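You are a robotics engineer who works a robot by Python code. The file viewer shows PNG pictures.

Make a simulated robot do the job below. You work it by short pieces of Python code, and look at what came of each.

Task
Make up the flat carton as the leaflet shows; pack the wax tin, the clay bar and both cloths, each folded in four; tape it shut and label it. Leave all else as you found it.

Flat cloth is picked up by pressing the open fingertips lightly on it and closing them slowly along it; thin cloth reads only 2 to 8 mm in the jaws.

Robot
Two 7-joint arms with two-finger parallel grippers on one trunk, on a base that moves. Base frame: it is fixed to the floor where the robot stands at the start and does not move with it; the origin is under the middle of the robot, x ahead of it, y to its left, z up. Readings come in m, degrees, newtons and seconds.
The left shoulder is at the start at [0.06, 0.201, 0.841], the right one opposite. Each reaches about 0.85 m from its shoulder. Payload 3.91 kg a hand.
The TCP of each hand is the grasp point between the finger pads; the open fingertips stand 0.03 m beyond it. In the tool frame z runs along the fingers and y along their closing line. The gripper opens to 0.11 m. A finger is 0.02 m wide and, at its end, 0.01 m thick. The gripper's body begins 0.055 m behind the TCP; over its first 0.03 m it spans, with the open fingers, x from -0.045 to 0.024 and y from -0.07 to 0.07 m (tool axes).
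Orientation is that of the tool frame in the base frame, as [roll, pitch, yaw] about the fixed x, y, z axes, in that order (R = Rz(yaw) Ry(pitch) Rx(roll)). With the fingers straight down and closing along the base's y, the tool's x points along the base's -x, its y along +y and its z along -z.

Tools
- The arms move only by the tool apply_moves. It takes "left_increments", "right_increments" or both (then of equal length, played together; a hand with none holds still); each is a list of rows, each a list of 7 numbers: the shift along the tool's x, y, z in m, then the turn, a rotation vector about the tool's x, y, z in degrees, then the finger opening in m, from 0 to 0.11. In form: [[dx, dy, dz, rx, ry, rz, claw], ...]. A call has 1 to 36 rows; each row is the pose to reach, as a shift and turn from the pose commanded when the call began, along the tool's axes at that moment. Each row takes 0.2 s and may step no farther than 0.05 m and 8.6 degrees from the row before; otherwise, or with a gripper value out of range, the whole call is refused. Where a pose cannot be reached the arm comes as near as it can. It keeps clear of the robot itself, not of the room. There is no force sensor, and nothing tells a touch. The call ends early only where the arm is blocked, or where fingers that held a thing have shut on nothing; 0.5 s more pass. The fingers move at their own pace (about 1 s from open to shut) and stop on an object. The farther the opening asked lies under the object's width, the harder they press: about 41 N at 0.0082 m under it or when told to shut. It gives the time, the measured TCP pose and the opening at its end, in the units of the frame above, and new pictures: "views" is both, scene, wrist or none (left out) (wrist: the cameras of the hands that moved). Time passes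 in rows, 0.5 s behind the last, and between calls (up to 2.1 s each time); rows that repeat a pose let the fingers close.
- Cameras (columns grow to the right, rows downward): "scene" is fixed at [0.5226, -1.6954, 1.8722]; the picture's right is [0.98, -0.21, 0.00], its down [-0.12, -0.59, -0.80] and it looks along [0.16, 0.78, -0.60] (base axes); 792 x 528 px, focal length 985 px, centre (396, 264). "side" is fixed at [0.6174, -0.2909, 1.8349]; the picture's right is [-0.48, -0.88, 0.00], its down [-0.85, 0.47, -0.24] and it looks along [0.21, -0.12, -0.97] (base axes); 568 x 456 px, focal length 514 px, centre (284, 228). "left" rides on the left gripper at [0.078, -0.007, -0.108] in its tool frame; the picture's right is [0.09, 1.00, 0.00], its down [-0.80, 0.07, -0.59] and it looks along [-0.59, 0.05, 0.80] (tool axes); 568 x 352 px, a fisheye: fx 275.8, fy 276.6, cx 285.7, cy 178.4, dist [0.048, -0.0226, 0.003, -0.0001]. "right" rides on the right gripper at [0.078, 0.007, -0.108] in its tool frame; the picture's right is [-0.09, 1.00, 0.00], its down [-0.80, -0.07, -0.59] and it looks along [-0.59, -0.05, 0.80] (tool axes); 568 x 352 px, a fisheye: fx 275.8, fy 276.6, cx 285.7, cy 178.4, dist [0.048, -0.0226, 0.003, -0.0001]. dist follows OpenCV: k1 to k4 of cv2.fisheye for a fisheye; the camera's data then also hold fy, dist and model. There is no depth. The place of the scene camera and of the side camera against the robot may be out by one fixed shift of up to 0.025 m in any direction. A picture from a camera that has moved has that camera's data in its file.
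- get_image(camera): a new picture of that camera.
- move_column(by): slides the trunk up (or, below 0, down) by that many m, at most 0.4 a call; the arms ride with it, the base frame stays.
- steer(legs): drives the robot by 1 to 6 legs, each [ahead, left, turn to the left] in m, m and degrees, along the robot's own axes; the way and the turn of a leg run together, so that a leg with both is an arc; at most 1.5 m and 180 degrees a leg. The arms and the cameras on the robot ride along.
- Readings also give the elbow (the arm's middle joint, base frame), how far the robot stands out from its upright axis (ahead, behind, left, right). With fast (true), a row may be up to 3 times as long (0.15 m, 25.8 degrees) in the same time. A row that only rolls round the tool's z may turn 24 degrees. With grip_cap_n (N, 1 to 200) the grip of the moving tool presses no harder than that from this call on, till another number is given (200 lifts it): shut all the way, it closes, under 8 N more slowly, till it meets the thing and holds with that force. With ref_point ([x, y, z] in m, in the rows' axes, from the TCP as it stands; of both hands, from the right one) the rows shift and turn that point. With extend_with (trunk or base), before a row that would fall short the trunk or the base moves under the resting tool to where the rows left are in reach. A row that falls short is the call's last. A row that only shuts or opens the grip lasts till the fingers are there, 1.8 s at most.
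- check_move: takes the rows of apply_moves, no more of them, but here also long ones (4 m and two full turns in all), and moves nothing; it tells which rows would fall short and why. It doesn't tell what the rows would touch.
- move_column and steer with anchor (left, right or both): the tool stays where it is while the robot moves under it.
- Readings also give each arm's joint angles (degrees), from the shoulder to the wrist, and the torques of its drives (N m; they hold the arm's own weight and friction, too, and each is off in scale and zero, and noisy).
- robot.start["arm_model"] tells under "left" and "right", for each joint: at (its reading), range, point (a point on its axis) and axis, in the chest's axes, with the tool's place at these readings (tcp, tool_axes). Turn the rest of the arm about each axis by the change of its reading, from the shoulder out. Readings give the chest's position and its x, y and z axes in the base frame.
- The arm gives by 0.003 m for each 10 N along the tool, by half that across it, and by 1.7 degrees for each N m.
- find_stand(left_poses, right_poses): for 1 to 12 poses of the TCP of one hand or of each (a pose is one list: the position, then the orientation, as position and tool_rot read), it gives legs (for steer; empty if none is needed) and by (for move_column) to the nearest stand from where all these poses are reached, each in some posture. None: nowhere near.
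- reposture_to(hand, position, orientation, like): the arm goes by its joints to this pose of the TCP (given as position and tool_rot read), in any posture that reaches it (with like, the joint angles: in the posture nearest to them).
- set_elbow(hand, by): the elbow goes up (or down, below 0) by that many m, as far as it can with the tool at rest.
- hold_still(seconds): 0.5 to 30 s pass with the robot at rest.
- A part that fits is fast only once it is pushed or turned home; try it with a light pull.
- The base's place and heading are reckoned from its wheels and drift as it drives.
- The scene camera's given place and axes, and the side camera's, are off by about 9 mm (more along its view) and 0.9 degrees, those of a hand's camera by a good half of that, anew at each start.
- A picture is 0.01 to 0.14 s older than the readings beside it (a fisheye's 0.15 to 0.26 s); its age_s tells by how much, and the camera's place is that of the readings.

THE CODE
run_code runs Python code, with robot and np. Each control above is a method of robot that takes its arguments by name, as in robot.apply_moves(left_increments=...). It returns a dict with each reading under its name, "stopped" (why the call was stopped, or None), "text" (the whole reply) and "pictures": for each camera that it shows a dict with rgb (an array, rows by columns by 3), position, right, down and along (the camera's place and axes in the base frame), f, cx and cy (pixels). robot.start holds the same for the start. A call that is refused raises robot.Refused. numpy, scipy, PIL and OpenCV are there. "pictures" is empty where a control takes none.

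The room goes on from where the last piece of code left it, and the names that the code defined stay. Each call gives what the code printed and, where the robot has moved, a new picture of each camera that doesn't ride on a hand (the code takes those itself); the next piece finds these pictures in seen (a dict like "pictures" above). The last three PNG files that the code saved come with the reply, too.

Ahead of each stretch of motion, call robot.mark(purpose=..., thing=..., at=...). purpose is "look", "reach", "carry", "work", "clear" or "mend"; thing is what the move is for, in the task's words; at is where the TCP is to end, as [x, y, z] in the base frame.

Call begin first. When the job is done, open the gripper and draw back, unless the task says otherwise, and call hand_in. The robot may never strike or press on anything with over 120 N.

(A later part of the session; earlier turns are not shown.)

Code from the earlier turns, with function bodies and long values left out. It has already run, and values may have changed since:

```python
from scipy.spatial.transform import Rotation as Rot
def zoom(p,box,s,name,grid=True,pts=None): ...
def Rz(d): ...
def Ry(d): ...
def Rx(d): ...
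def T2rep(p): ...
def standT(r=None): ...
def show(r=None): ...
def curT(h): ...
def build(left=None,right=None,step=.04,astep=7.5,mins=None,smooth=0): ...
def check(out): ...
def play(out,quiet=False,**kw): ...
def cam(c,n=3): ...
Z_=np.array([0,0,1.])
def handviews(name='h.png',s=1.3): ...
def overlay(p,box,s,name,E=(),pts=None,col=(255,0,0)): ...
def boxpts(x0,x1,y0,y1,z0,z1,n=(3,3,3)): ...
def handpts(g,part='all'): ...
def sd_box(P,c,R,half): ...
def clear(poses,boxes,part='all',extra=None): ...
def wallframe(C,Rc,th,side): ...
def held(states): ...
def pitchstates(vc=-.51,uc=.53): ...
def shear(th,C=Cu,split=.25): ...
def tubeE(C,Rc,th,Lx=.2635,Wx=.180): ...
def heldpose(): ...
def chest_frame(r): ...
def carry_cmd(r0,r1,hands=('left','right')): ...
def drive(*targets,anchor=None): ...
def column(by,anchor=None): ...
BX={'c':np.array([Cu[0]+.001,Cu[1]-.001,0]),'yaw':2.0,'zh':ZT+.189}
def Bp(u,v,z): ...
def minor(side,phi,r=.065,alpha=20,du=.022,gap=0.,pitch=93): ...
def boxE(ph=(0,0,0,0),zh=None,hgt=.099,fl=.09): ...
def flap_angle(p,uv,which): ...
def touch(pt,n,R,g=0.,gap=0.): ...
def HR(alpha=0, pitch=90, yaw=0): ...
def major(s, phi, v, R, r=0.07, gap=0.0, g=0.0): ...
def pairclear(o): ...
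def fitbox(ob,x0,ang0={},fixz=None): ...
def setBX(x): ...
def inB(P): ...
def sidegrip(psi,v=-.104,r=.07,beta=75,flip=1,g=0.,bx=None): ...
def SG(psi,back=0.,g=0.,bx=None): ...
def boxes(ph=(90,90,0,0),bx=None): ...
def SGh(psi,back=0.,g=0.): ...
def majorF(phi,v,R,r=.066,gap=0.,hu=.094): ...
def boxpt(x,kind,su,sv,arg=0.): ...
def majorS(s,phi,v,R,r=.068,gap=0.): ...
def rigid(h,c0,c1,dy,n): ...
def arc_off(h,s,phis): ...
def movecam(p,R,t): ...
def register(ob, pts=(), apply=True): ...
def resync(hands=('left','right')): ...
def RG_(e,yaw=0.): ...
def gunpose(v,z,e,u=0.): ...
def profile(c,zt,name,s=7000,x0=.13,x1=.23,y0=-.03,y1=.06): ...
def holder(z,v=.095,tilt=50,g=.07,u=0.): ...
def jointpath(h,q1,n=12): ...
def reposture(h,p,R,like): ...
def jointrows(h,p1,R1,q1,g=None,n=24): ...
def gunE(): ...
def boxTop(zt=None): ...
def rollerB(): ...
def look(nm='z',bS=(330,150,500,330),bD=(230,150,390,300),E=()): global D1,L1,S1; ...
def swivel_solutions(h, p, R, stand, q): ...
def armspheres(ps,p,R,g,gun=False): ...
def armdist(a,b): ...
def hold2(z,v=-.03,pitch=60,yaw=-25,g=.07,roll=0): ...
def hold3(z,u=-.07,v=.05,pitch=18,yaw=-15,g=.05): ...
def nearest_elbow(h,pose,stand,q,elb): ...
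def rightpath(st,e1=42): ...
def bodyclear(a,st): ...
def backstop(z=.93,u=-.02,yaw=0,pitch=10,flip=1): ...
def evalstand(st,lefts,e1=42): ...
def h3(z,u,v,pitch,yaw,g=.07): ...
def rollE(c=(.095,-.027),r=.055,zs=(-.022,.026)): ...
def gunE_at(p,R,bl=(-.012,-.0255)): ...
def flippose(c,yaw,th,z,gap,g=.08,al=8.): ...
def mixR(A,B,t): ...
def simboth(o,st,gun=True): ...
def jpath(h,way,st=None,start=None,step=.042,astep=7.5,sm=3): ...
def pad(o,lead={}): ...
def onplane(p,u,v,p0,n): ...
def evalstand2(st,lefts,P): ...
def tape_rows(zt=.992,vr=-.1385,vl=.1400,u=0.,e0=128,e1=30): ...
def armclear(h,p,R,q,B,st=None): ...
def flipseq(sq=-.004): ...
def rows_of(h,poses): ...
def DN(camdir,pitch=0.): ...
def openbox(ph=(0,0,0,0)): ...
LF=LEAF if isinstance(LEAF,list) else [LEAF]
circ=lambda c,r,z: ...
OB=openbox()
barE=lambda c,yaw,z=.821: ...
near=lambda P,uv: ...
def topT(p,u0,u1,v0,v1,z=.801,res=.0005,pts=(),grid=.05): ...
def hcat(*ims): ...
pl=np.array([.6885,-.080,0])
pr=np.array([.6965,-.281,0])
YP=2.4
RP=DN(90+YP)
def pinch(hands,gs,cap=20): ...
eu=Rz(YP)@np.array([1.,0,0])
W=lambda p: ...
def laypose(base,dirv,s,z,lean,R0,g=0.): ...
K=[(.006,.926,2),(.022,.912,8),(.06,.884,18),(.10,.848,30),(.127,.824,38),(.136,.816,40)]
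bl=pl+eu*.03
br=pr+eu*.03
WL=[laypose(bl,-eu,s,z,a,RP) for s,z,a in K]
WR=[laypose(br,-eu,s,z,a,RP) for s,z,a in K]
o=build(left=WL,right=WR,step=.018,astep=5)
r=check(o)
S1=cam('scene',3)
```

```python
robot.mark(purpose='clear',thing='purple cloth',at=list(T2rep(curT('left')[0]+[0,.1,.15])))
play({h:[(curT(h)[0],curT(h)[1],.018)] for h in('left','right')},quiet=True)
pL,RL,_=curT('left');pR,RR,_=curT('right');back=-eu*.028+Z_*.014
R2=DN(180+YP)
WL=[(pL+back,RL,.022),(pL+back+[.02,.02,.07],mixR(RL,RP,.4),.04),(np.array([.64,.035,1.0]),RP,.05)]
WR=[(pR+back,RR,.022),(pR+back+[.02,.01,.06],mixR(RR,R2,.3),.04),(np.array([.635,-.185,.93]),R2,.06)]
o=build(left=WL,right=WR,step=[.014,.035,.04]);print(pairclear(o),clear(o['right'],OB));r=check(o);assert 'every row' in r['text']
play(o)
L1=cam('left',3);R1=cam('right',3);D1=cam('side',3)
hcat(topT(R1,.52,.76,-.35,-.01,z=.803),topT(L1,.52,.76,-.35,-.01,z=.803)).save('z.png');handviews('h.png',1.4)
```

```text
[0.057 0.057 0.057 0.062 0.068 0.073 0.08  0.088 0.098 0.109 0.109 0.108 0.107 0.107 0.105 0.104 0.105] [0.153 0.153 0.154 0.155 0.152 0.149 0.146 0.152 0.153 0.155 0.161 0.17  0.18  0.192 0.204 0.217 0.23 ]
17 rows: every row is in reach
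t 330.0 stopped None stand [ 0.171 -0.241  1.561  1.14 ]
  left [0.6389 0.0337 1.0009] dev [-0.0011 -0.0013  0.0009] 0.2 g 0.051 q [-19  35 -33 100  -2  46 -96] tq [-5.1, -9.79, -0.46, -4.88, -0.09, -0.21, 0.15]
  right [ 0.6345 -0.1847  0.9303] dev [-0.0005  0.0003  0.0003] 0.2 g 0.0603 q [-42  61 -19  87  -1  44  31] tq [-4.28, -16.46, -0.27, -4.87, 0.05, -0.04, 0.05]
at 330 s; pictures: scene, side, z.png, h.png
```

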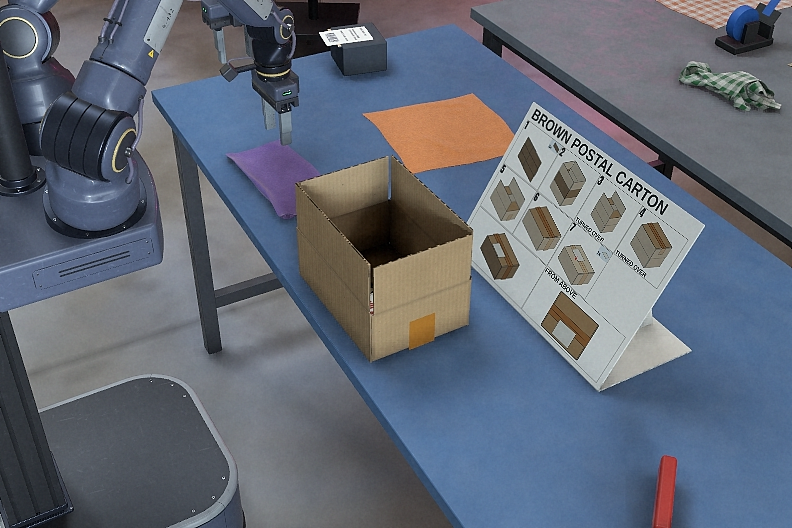

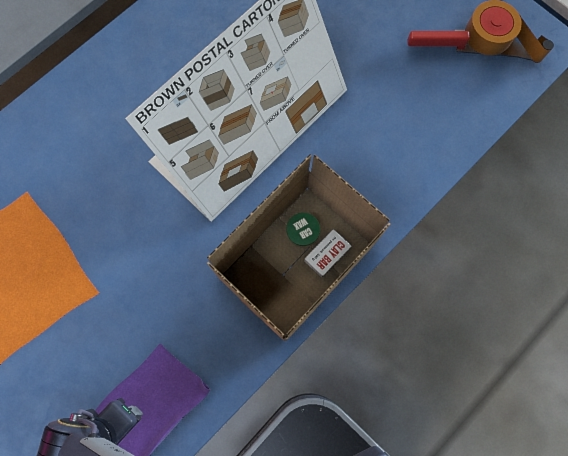

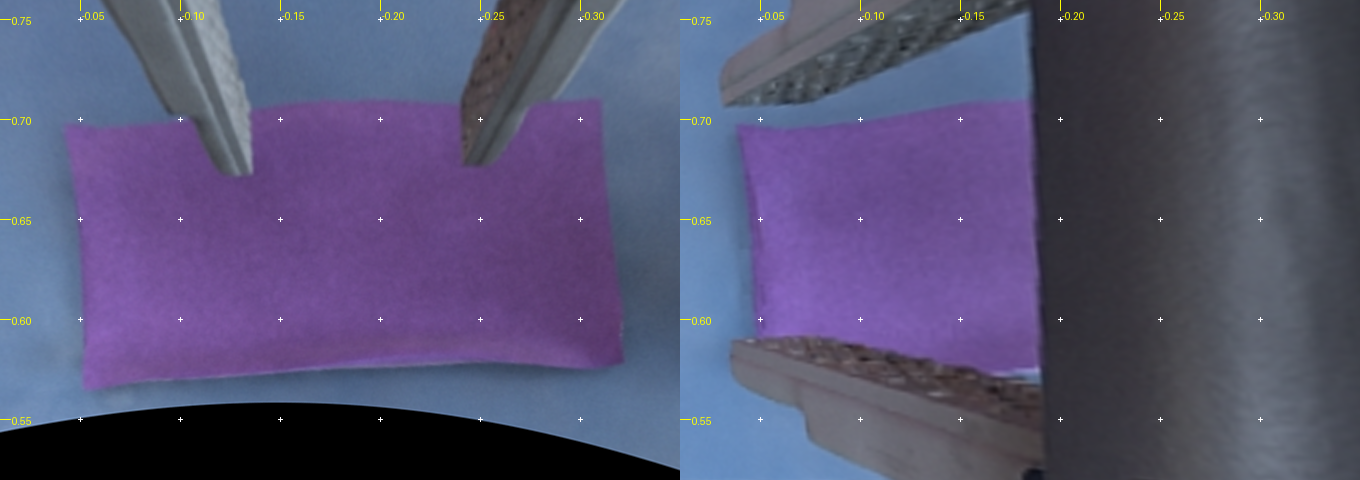

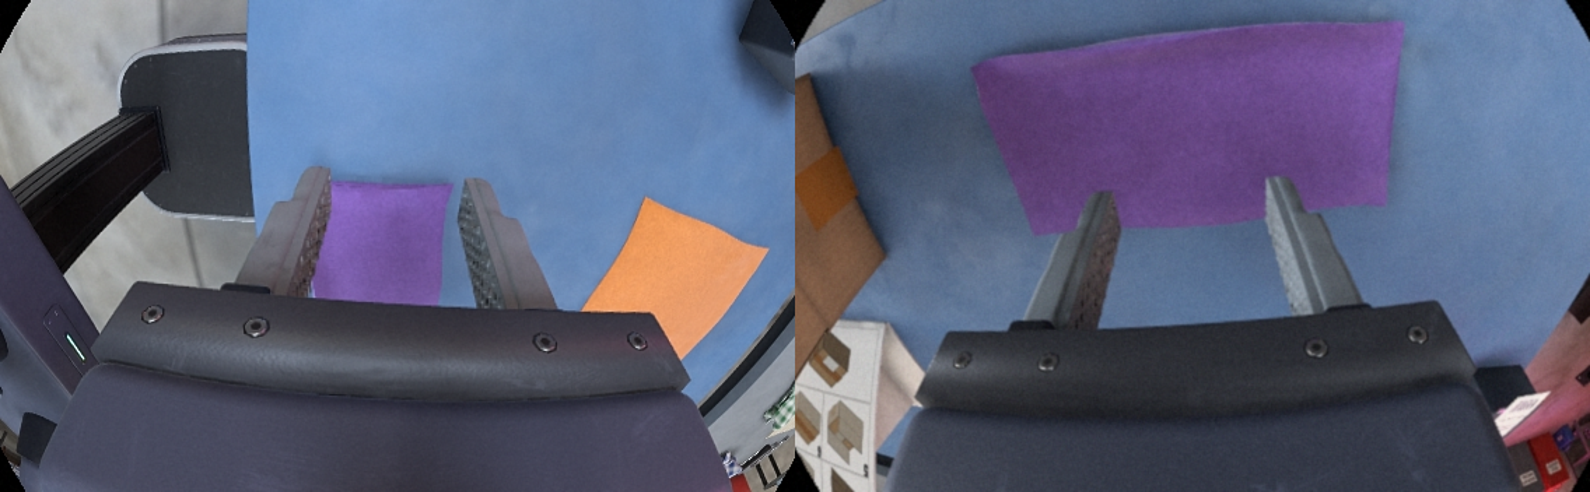

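```python
def pinch(hands,g0,cap=20,dg=.0035):
    gs=list(np.arange(g0-dg,.013,-dg))
    o={h:[(curT(h)[0]-Z_*.00003*(i+1)+curT(h)[1][:,0]*.00005*(i+1),curT(h)[1],g) for i,g in enumerate(gs)] for h in hands}
    for h in o: o[h].append((*o[h][-1][:2],0.))
    return play(o,grip_cap_n=cap)
pc=np.array([.641,-.1825,0]);Y2=3.7;R2=DN(180+Y2)
robot.mark(purpose='reach',thing='purple cloth',at=list(T2rep(pc+Z_*.8285)))
play(build(right=[(pc+Z_*.86,R2,.06),(pc+Z_*.838,R2,.06),(pc+Z_*.8285,R2,.06)],step=[.04,.012,.005]))
robot.mark(purpose='work',thing='purple cloth (fold in four)',at=list(T2rep(pc+Z_*.8285)))
pinch(('right',),.06);handviews('h.png',1.4)
```

```text
t 331.5 stopped None stand [ 0.171 -0.241  1.561  1.14 ]
  left [0.6386 0.0335 1.0009] dev [-0.0014 -0.0015  0.0009] 0.2 g 0.051 q [-19  35 -33 100  -2  46 -96] tq [-4.51, -9.77, -0.18, -5.3, -0.01, -0.22, 0.08]
  right [ 0.641  -0.1827  0.8319] dev [-0.     -0.0002  0.0034] 0.2 g 0.0603 q [-37  74 -17  83  -1  34  30] tq [-4.71, -14.0, 0.32, -3.47, 0.1, -0.15, 0.01]
t 337.1 stopped None stand [ 0.171 -0.241  1.561  1.14 ]
  left [0.6388 0.0337 1.0007] dev [-0.0012 -0.0013  0.0007] 0.2 g 0.051 q [-19  35 -33 100  -2  46 -96] tq [-4.94, -10.21, -0.45, -5.14, -0.09, -0.11, 0.12]
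  right [ 0.641  -0.1824  0.8318] dev [0.0007 0.0002 0.0037] 0.3 g 0.0031 q [-38  74 -17  83  -1  34  30] tq [-3.76, -13.18, 0.19, -2.84, 0.02, -0.04, 0.01]
at 337 s; pictures: scene, side, h.png
```

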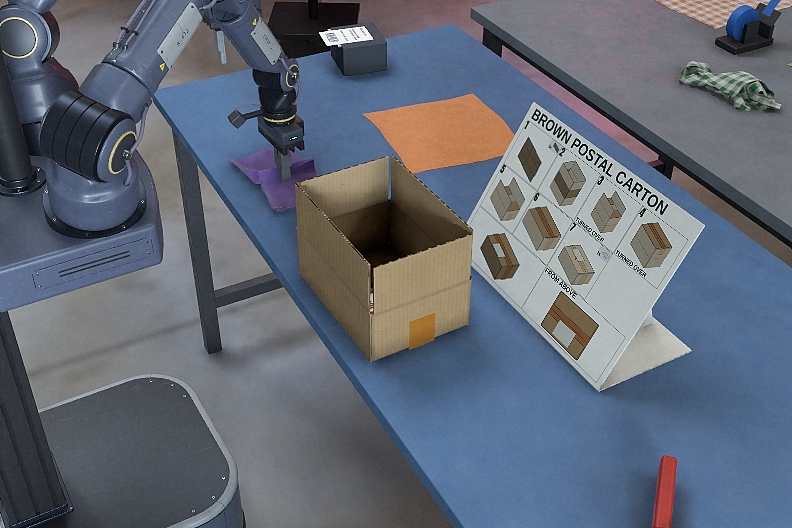

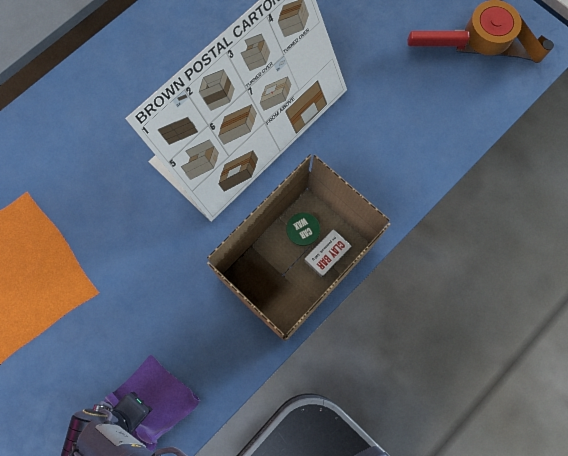

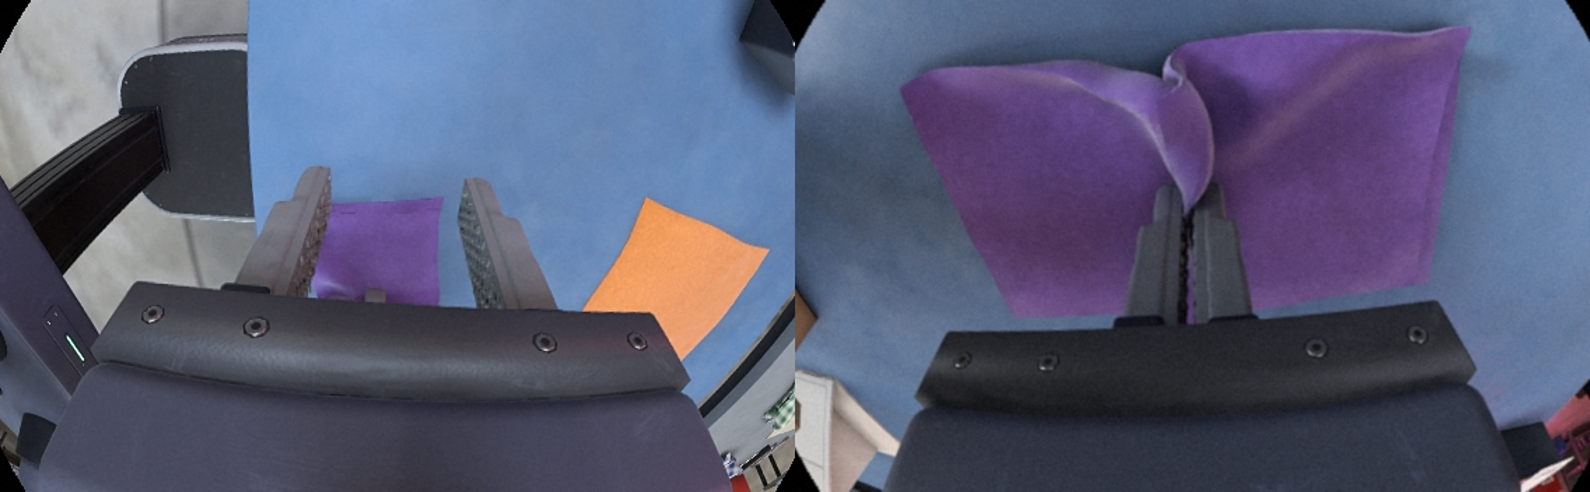

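```python
p0,R0_,_=curT('right')
robot.mark(purpose='work',thing='purple cloth (fold in four)',at=list(T2rep(p0+Z_*.06)))
play(build(right=[(p0+Z_*.015,R2,0),(p0+Z_*.06,R2,0)],step=[.008,.016]));a,b=handviews('h.png',1.4)
S1=cam('scene',4);q=dict(S1);q['rgb']=(np.clip((S1['rgb']/255.)**.7,0,1)*255).astype(np.uint8);zoom(q,(220,110,340,220),8,'z.png')
L1=cam('left',4);zoom(L1,(210,120,350,230),7,'z2.png')
```

```text
t 339.3 stopped None stand [ 0.171 -0.241  1.561  1.14 ]
  left [0.6389 0.0337 1.0006] dev [-0.0011 -0.0013  0.0006] 0.2 g 0.051 q [-19  35 -33 100  -2  46 -96] tq [-4.93, -10.4, -0.35, -5.18, -0.1, -0.11, 0.1]
  right [ 0.6398 -0.1834  0.8879] dev [-0.0006 -0.0009 -0.0002] 0.2 g 0.0031 q [-40  67 -18  85  -1  39  30] tq [-4.22, -17.14, 0.23, -4.7, -0.04, 0.02, -0.05]
at 339 s; pictures: scene, side, h.png, z.png, z2.png
```

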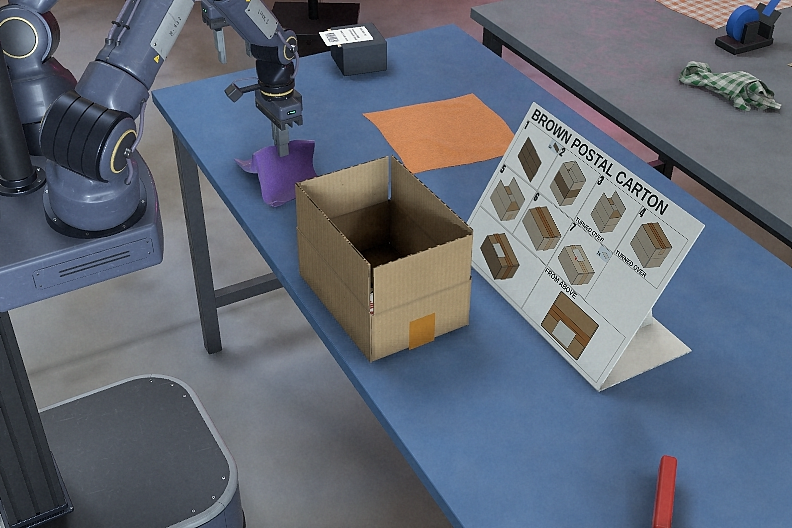

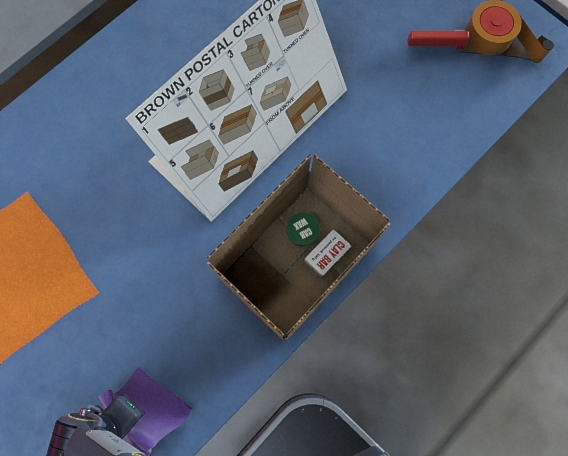

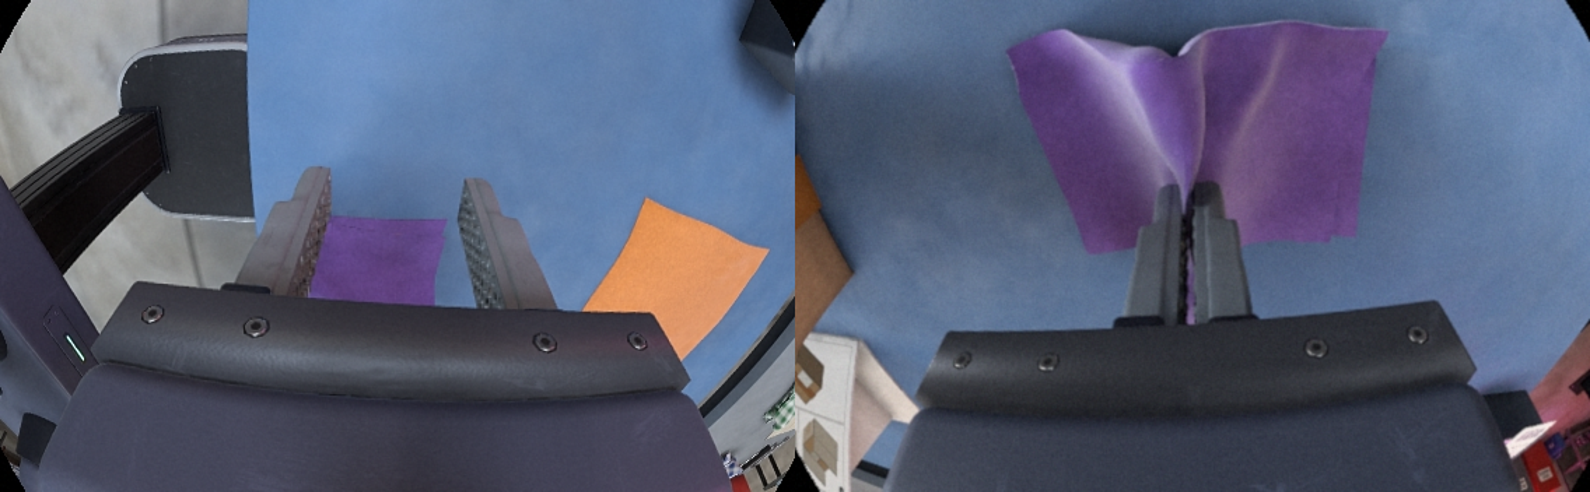

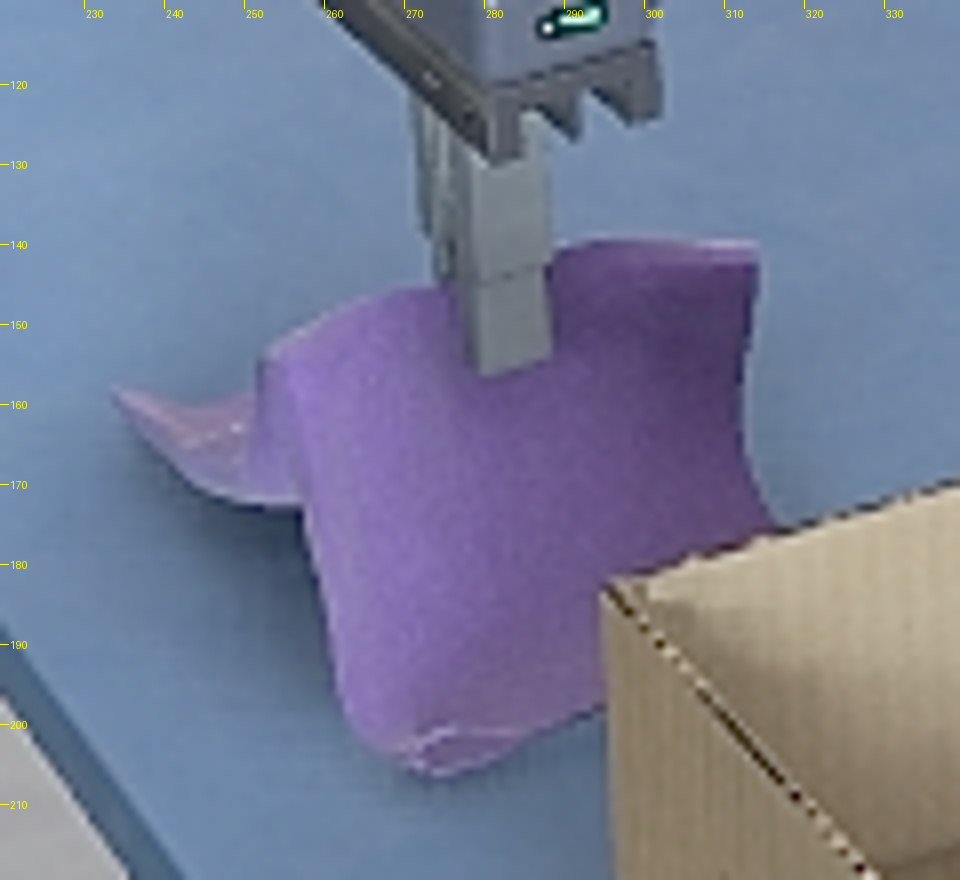

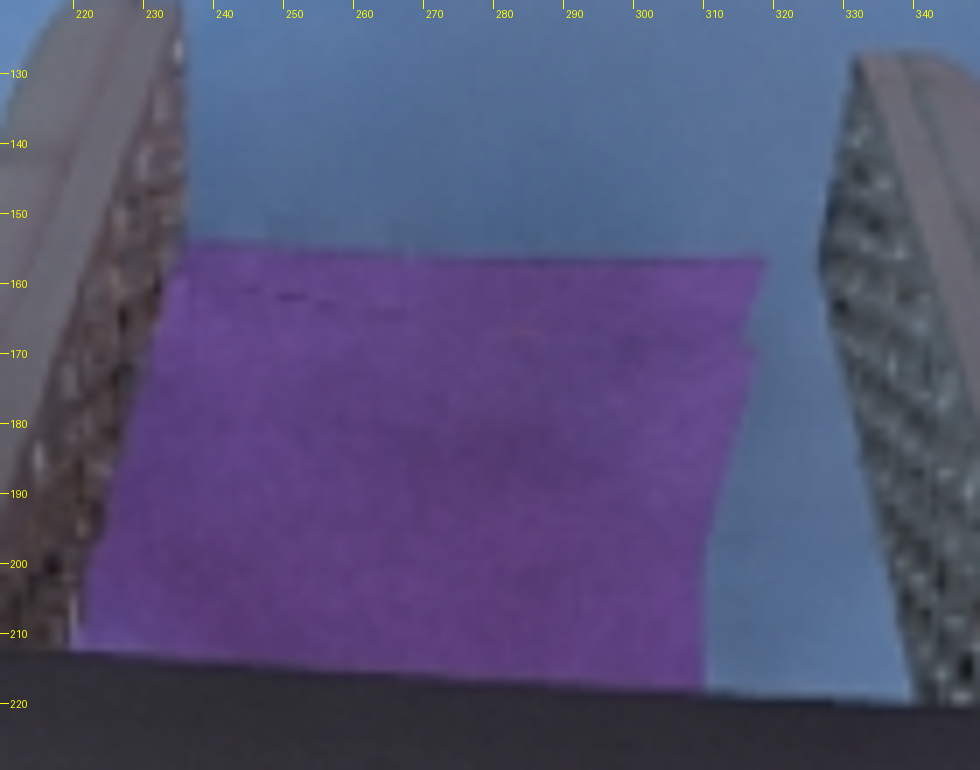

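```python
p1=np.array([p0[0],p0[1],.975])
robot.mark(purpose='work',thing='purple cloth (fold in four)',at=list(T2rep(p1)))
play(build(right=[(p1,R2,0)],step=.018));a,b=handviews('h.png',1.4)
S1=cam('scene',4);q=dict(S1);q['rgb']=(np.clip((S1['rgb']/255.)**.7,0,1)*255).astype(np.uint8);zoom(q,(220,80,340,200),8,'z.png')
D1=cam('side',4);zoom(D1,(60,350,200,456),7,'z2.png')
```

```text
t 340.7 stopped None stand [ 0.171 -0.241  1.561  1.14 ]
  left [0.6389 0.0336 1.0007] dev [-0.0011 -0.0014  0.0007] 0.2 g 0.051 q [-19  35 -33 100  -2  46 -96] tq [-5.06, -9.89, -0.44, -5.29, -0.11, -0.11, 0.11]
  right [ 0.6396 -0.183   0.9761] dev [-0.0008 -0.0004  0.0011] 0.3 g 0.0031 q [-44  56 -19  86  -2  50  31] tq [-4.44, -14.97, 0.11, -5.88, -0.07, 0.16, 0.03]
at 342 s; pictures: scene, side, h.png, z.png, z2.png
```

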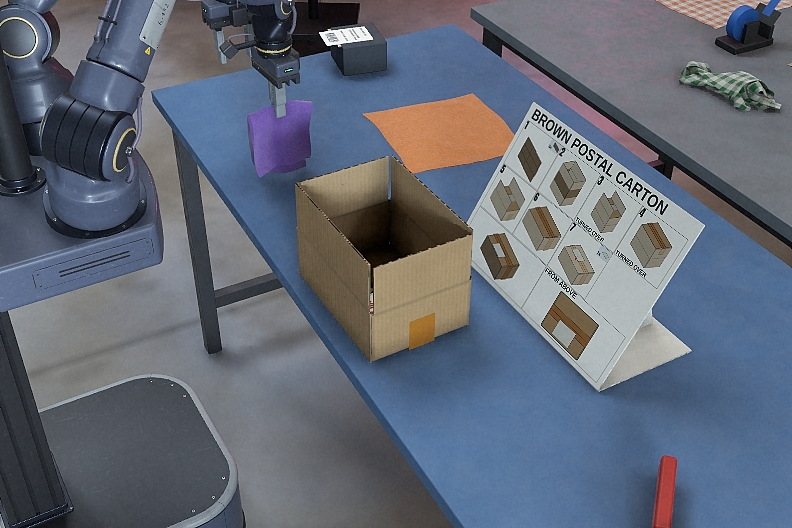

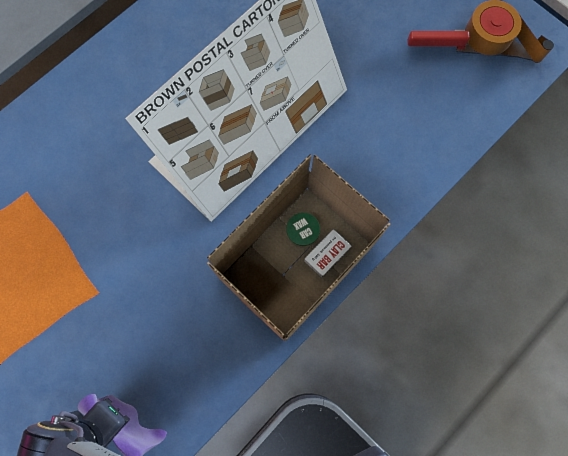

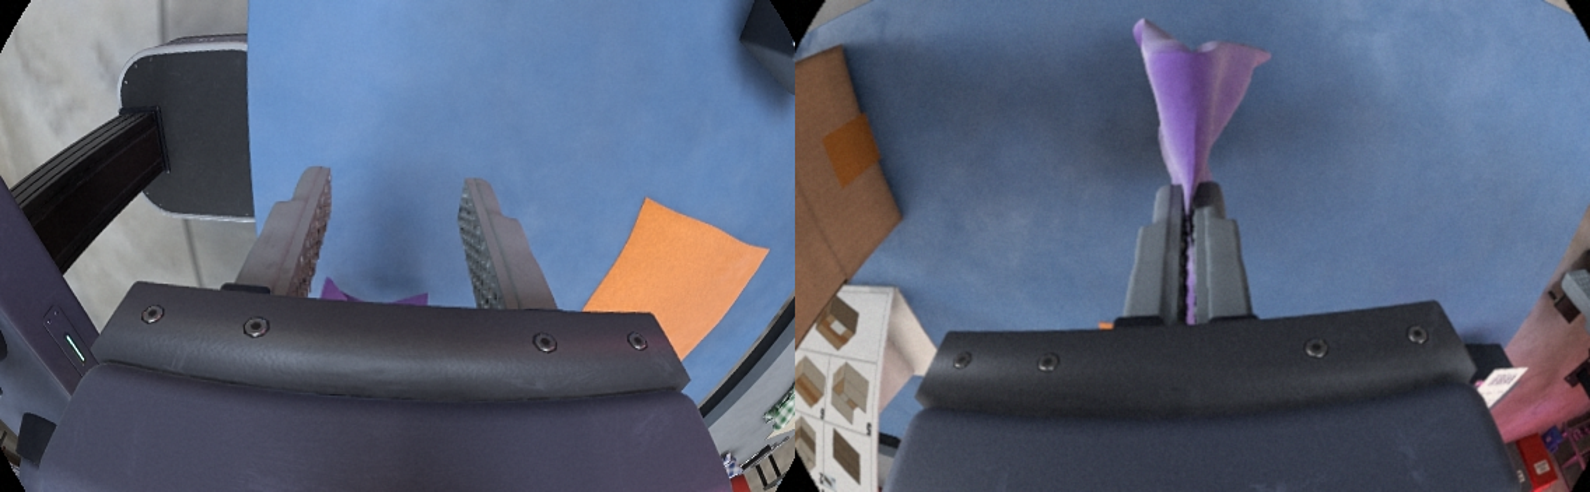

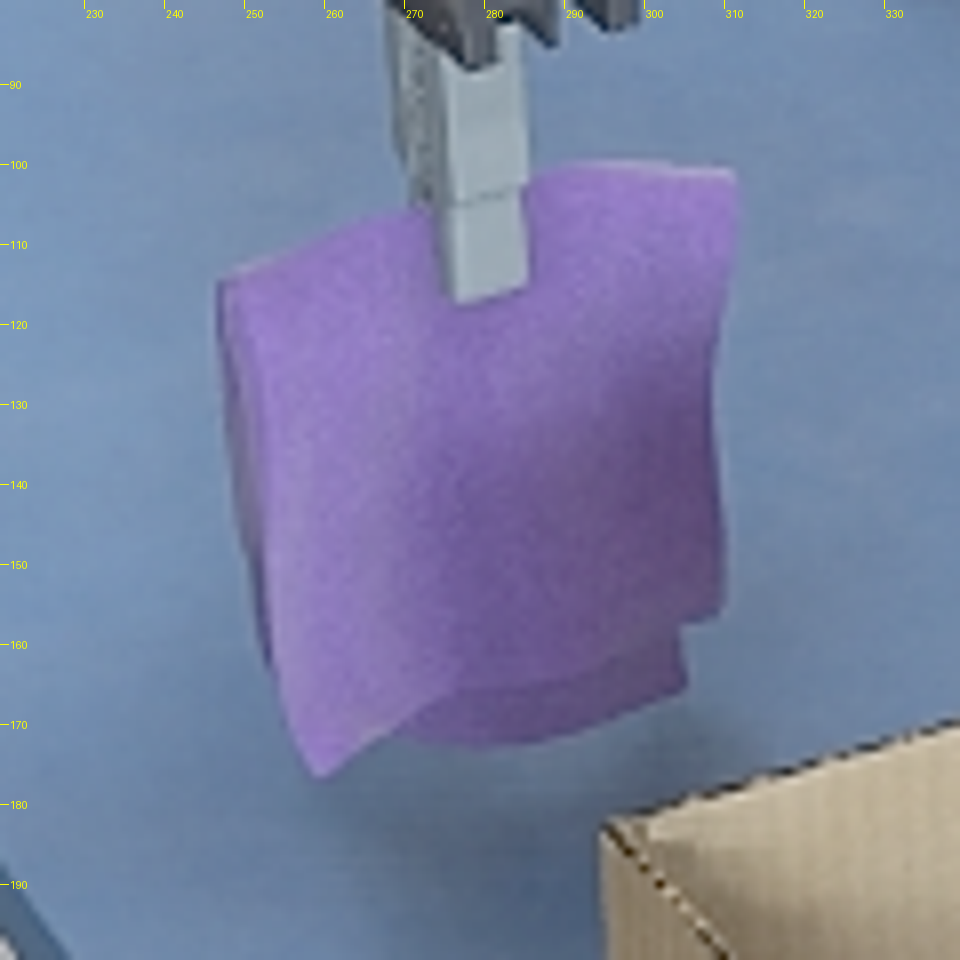

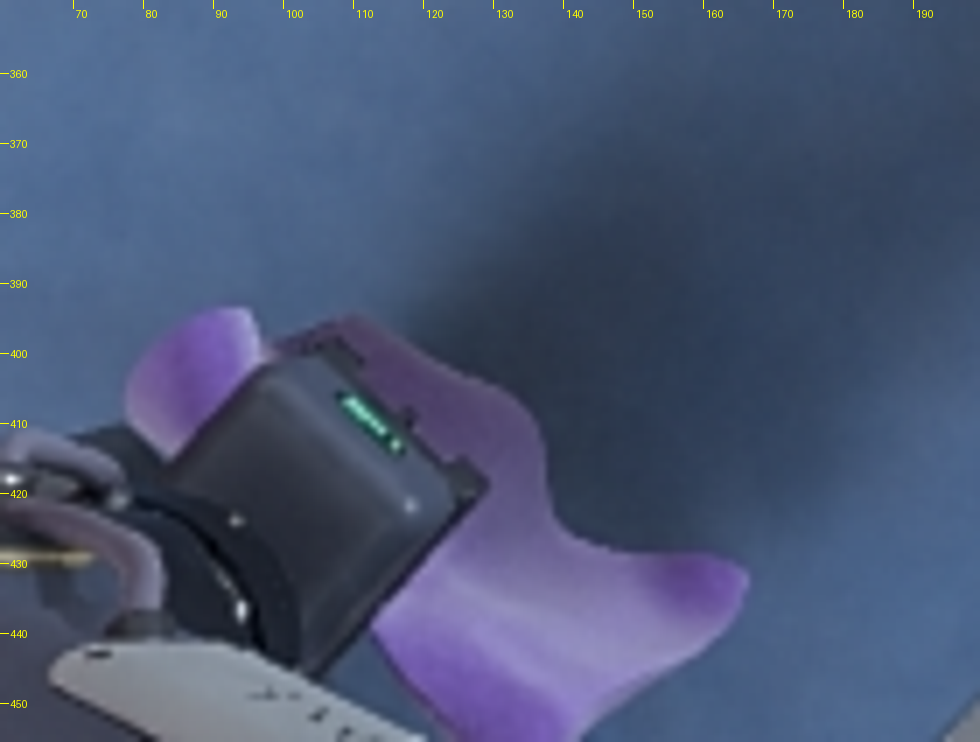

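```python
FLZ=.805
def inpose(v,h,lean,u=.009,g=0.,pu=5.):
    R=Rz(BX['yaw'])@Rx(lean)@Ry(pu)@DN(180)
    return (Bp(u,v,FLZ+h)-R[:,2]*.03,R,g)
print(inpose(0,0,18)[1][:,2].round(2))
W=[(np.array([.64,-.22,1.10]),R2,0),(np.array([.642,-.36,1.185]),mixR(R2,inpose(0,0,8)[1],.5),0),inpose(.085,.345,8),inpose(.085,.26,10),inpose(.10,.19,16),inpose(.112,.15,18)]
K=[inpose(.112,.135,18),inpose(.095,.118,18),inpose(.075,.108,18),inpose(.05,.085,18),inpose(.025,.058,18),inpose(.008,.034,18)]
o=build(right=W,step=[.035,.035,.03,.025,.02,.015],smooth=2)
print(clear(o['right'],OB),clear(K,OB),clear([inpose(.008,.034,18,g=.02)],OB))
S_=simboth({'right':o['right']+K},standT());print([round(float(armclear('right',p,R,s[2],OB+LF)),3) for (p,R,g),s in zip(o['right']+K,S_['right'])]);r=check({'right':o['right']+K});assert 'every row' in r['text']
robot.mark(purpose='carry',thing='purple cloth',at=list(T2rep(K[-1][0])))
play(o);R1=cam('right',3);overlay(R1,(60,0,510,230),3,'z.png',boxE())
```

```text
[-0.1   0.31 -0.95]
[0.233 0.235 0.241 0.244 0.242 0.229 0.215 0.204 0.194 0.182 0.17  0.161 0.157 0.156 0.152 0.139 0.12  0.101 0.082 0.064 0.047 0.032 0.021 0.016
 0.012 0.008] [0.008 0.025 0.025 0.019 0.013 0.013] [0.013]
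right err 0.0000 mar 32 [[-43.0, 53.0, -19.0, 85.0, -3.0, 54.0, 30.0], [-33.0, 26.0, -22.0, 83.0, -6.0, 78.0, 13.0], [-10.0, 24.0, -27.0, 82.0, -1.0, 78.0, -14.0], [2.0, 36.0, -21.0, 91.0, 9.0, 59.0, -24.0]] [ 21.  52. -17.  79.  12.  54. -40.]
[0.272, 0.273, 0.275, 0.275, 0.275, 0.275, 0.275, 0.275, 0.275, 0.275, 0.275, 0.275, 0.275, 0.275, 0.275, 0.275, 0.275, 0.272, 0.252, 0.232, 0.214, 0.196, 0.179, 0.164, 0.15, 0.136, 0.122, 0.106, 0.097, 0.076, 0.053, 0.034]
32 rows: every row is in reach
t 348.0 stopped None stand [ 0.171 -0.241  1.561  1.14 ]
  left [0.639  0.0327 1.0009] dev [-0.001  -0.0023  0.0009] 0.3 g 0.051 q [-19  35 -33 100  -2  46 -96] tq [-4.98, -10.15, -0.32, -5.21, -0.11, -0.12, 0.11]
  right [ 0.6453 -0.5163  0.9832] dev [-0.0001 -0.0009 -0.0002] 0.3 g 0.0031 q [  1  37 -22  93  11  57 -26] tq [-4.68, -13.34, 0.93, -5.18, 0.21, 0.32, 0.01]
at 348 s; pictures: scene, side, z.png
```

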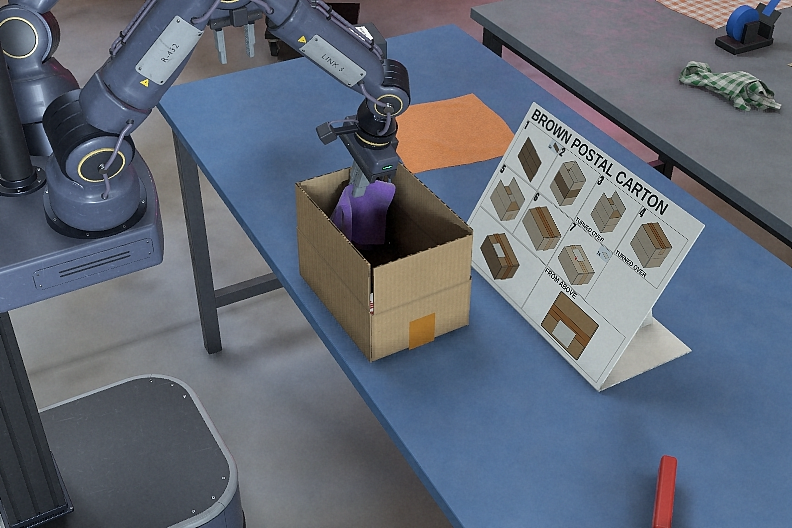

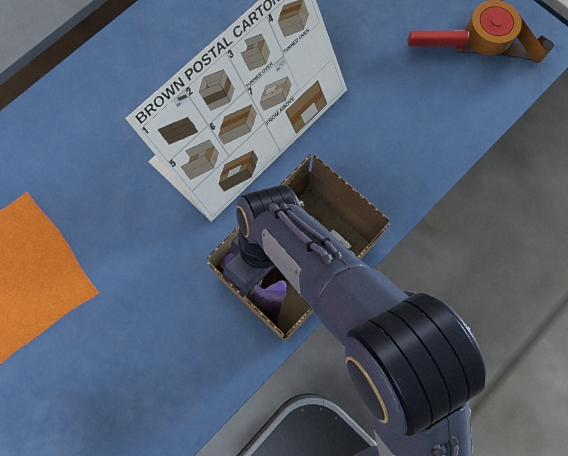

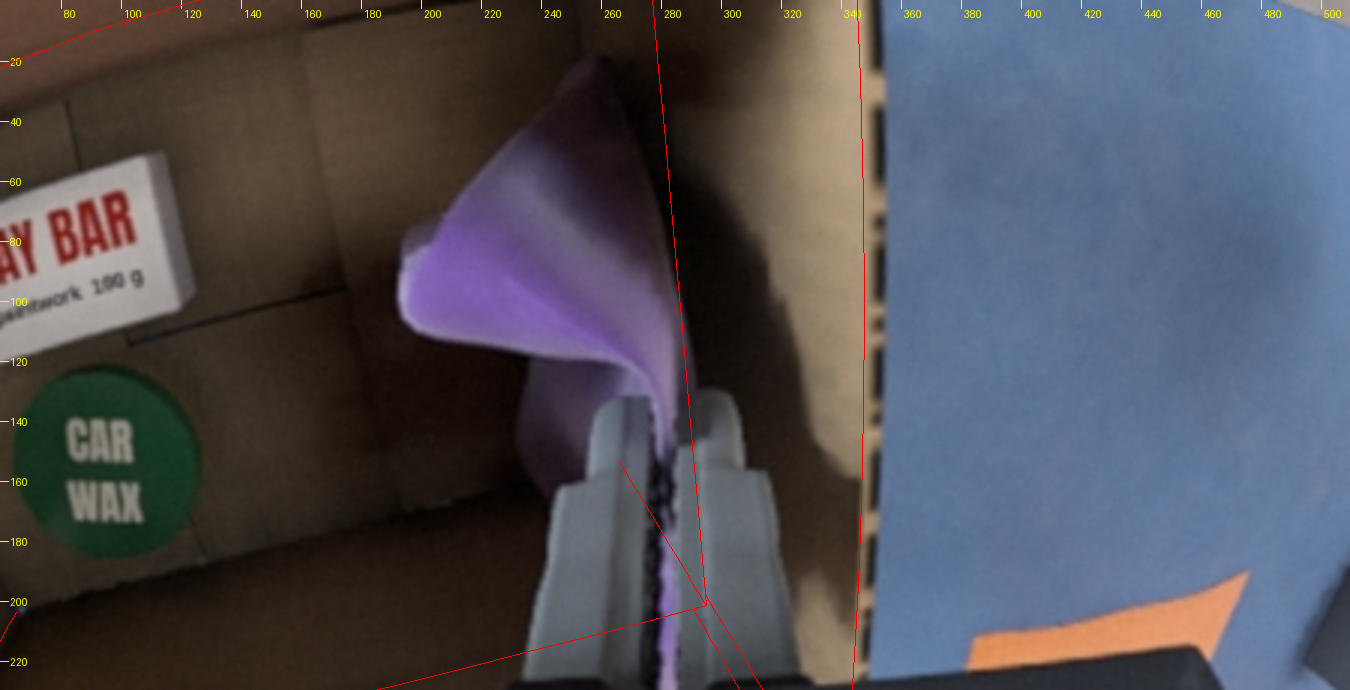

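```python
show()
Rr=cam('right',2);D1=cam('side',3);S1=cam('scene',3)
zoom(Rr,(0,0,568,352),2,'a.png',grid=False)
zoom(D1,(230,120,480,330),4,'b.png')
zoom(S1,(300,100,620,330),3.5,'c.png')
```

```text
t 348.0 stopped None stand [ 0.171 -0.241  1.561  1.14 ]
  left [0.639  0.0327 1.0009] dev [-0.001  -0.0023  0.0009] 0.3 g 0.051 q [-19  35 -33 100  -2  46 -96] tq [-4.98, -10.15, -0.32, -5.21, -0.11, -0.12, 0.11]
  right [ 0.6453 -0.5163  0.9832] dev [-0.0001 -0.0009 -0.0002] 0.3 g 0.0031 q [  1  37 -22  93  11  57 -26] tq [-4.68, -13.34, 0.93, -5.18, 0.21, 0.32, 0.01]
at 348 s; pictures: a.png, b.png, c.png
```

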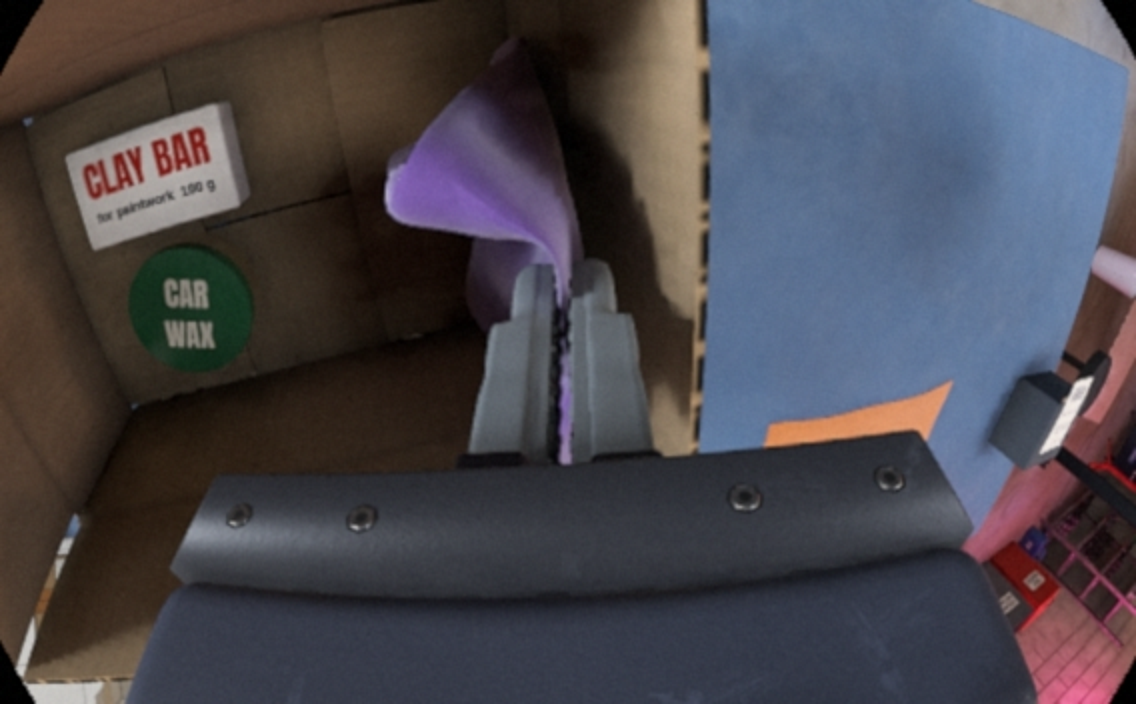

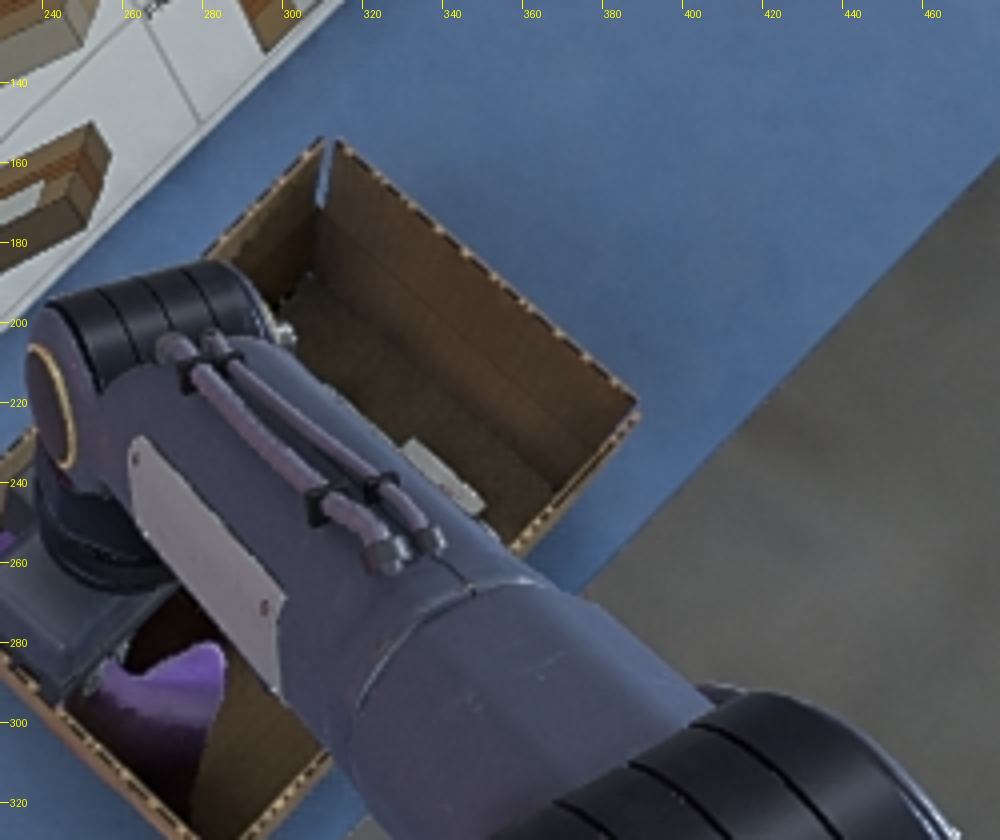

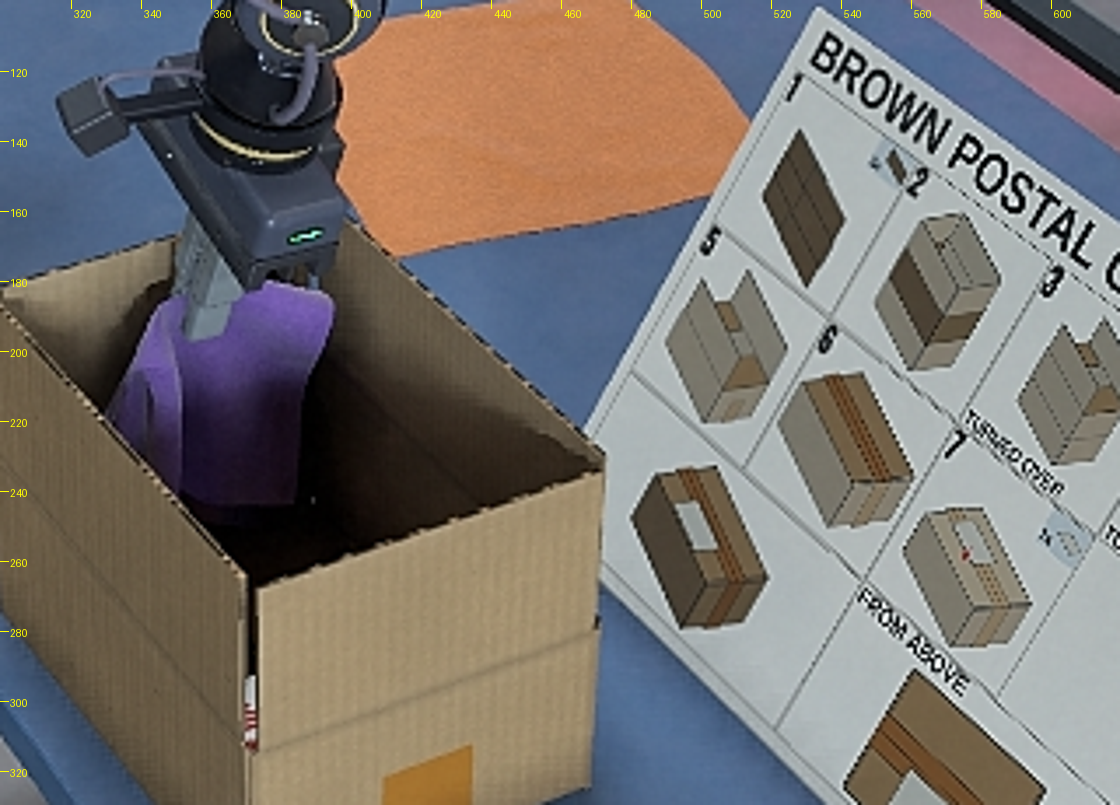

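```python
K=[inpose(.112,.135,18),inpose(.095,.118,18),inpose(.075,.108,18),inpose(.05,.085,18),inpose(.025,.058,18),inpose(.008,.034,18)]
robot.mark(purpose='carry',thing='purple cloth',at=list(T2rep(K[-1][0])))
o=build(right=K[:4],step=.016)
print(clear(o['right'],OB))
r=play(o)
Rr=cam('right',2);D1=cam('side',3);S1=cam('scene',3)
zoom(Rr,(0,0,568,352),2,'a.png',grid=False)
zoom(D1,(210,200,400,350),5,'b.png')
zoom(S1,(300,100,520,330),4,'c.png')
```

```text
[0.008 0.017 0.025 0.026 0.025 0.026 0.024 0.019]
t 350.3 stopped None stand [ 0.171 -0.241  1.561  1.14 ]
  left [0.6391 0.0324 1.0009] dev [-0.0009 -0.0026  0.0009] 0.3 g 0.051 q [-19  35 -33 100  -2  46 -96] tq [-5.11, -10.46, -0.55, -5.06, -0.12, -0.12, 0.12]
  right [ 0.6468 -0.5786  0.9178] dev [-0.0002 -0.0012 -0.0006] 0.2 g 0.0031 q [ 12  45 -21  87  13  54 -36] tq [-5.05, -16.31, 0.43, -4.4, 0.11, 0.27, 0.02]
at 351 s; pictures: scene, side, a.png, b.png, c.png
```

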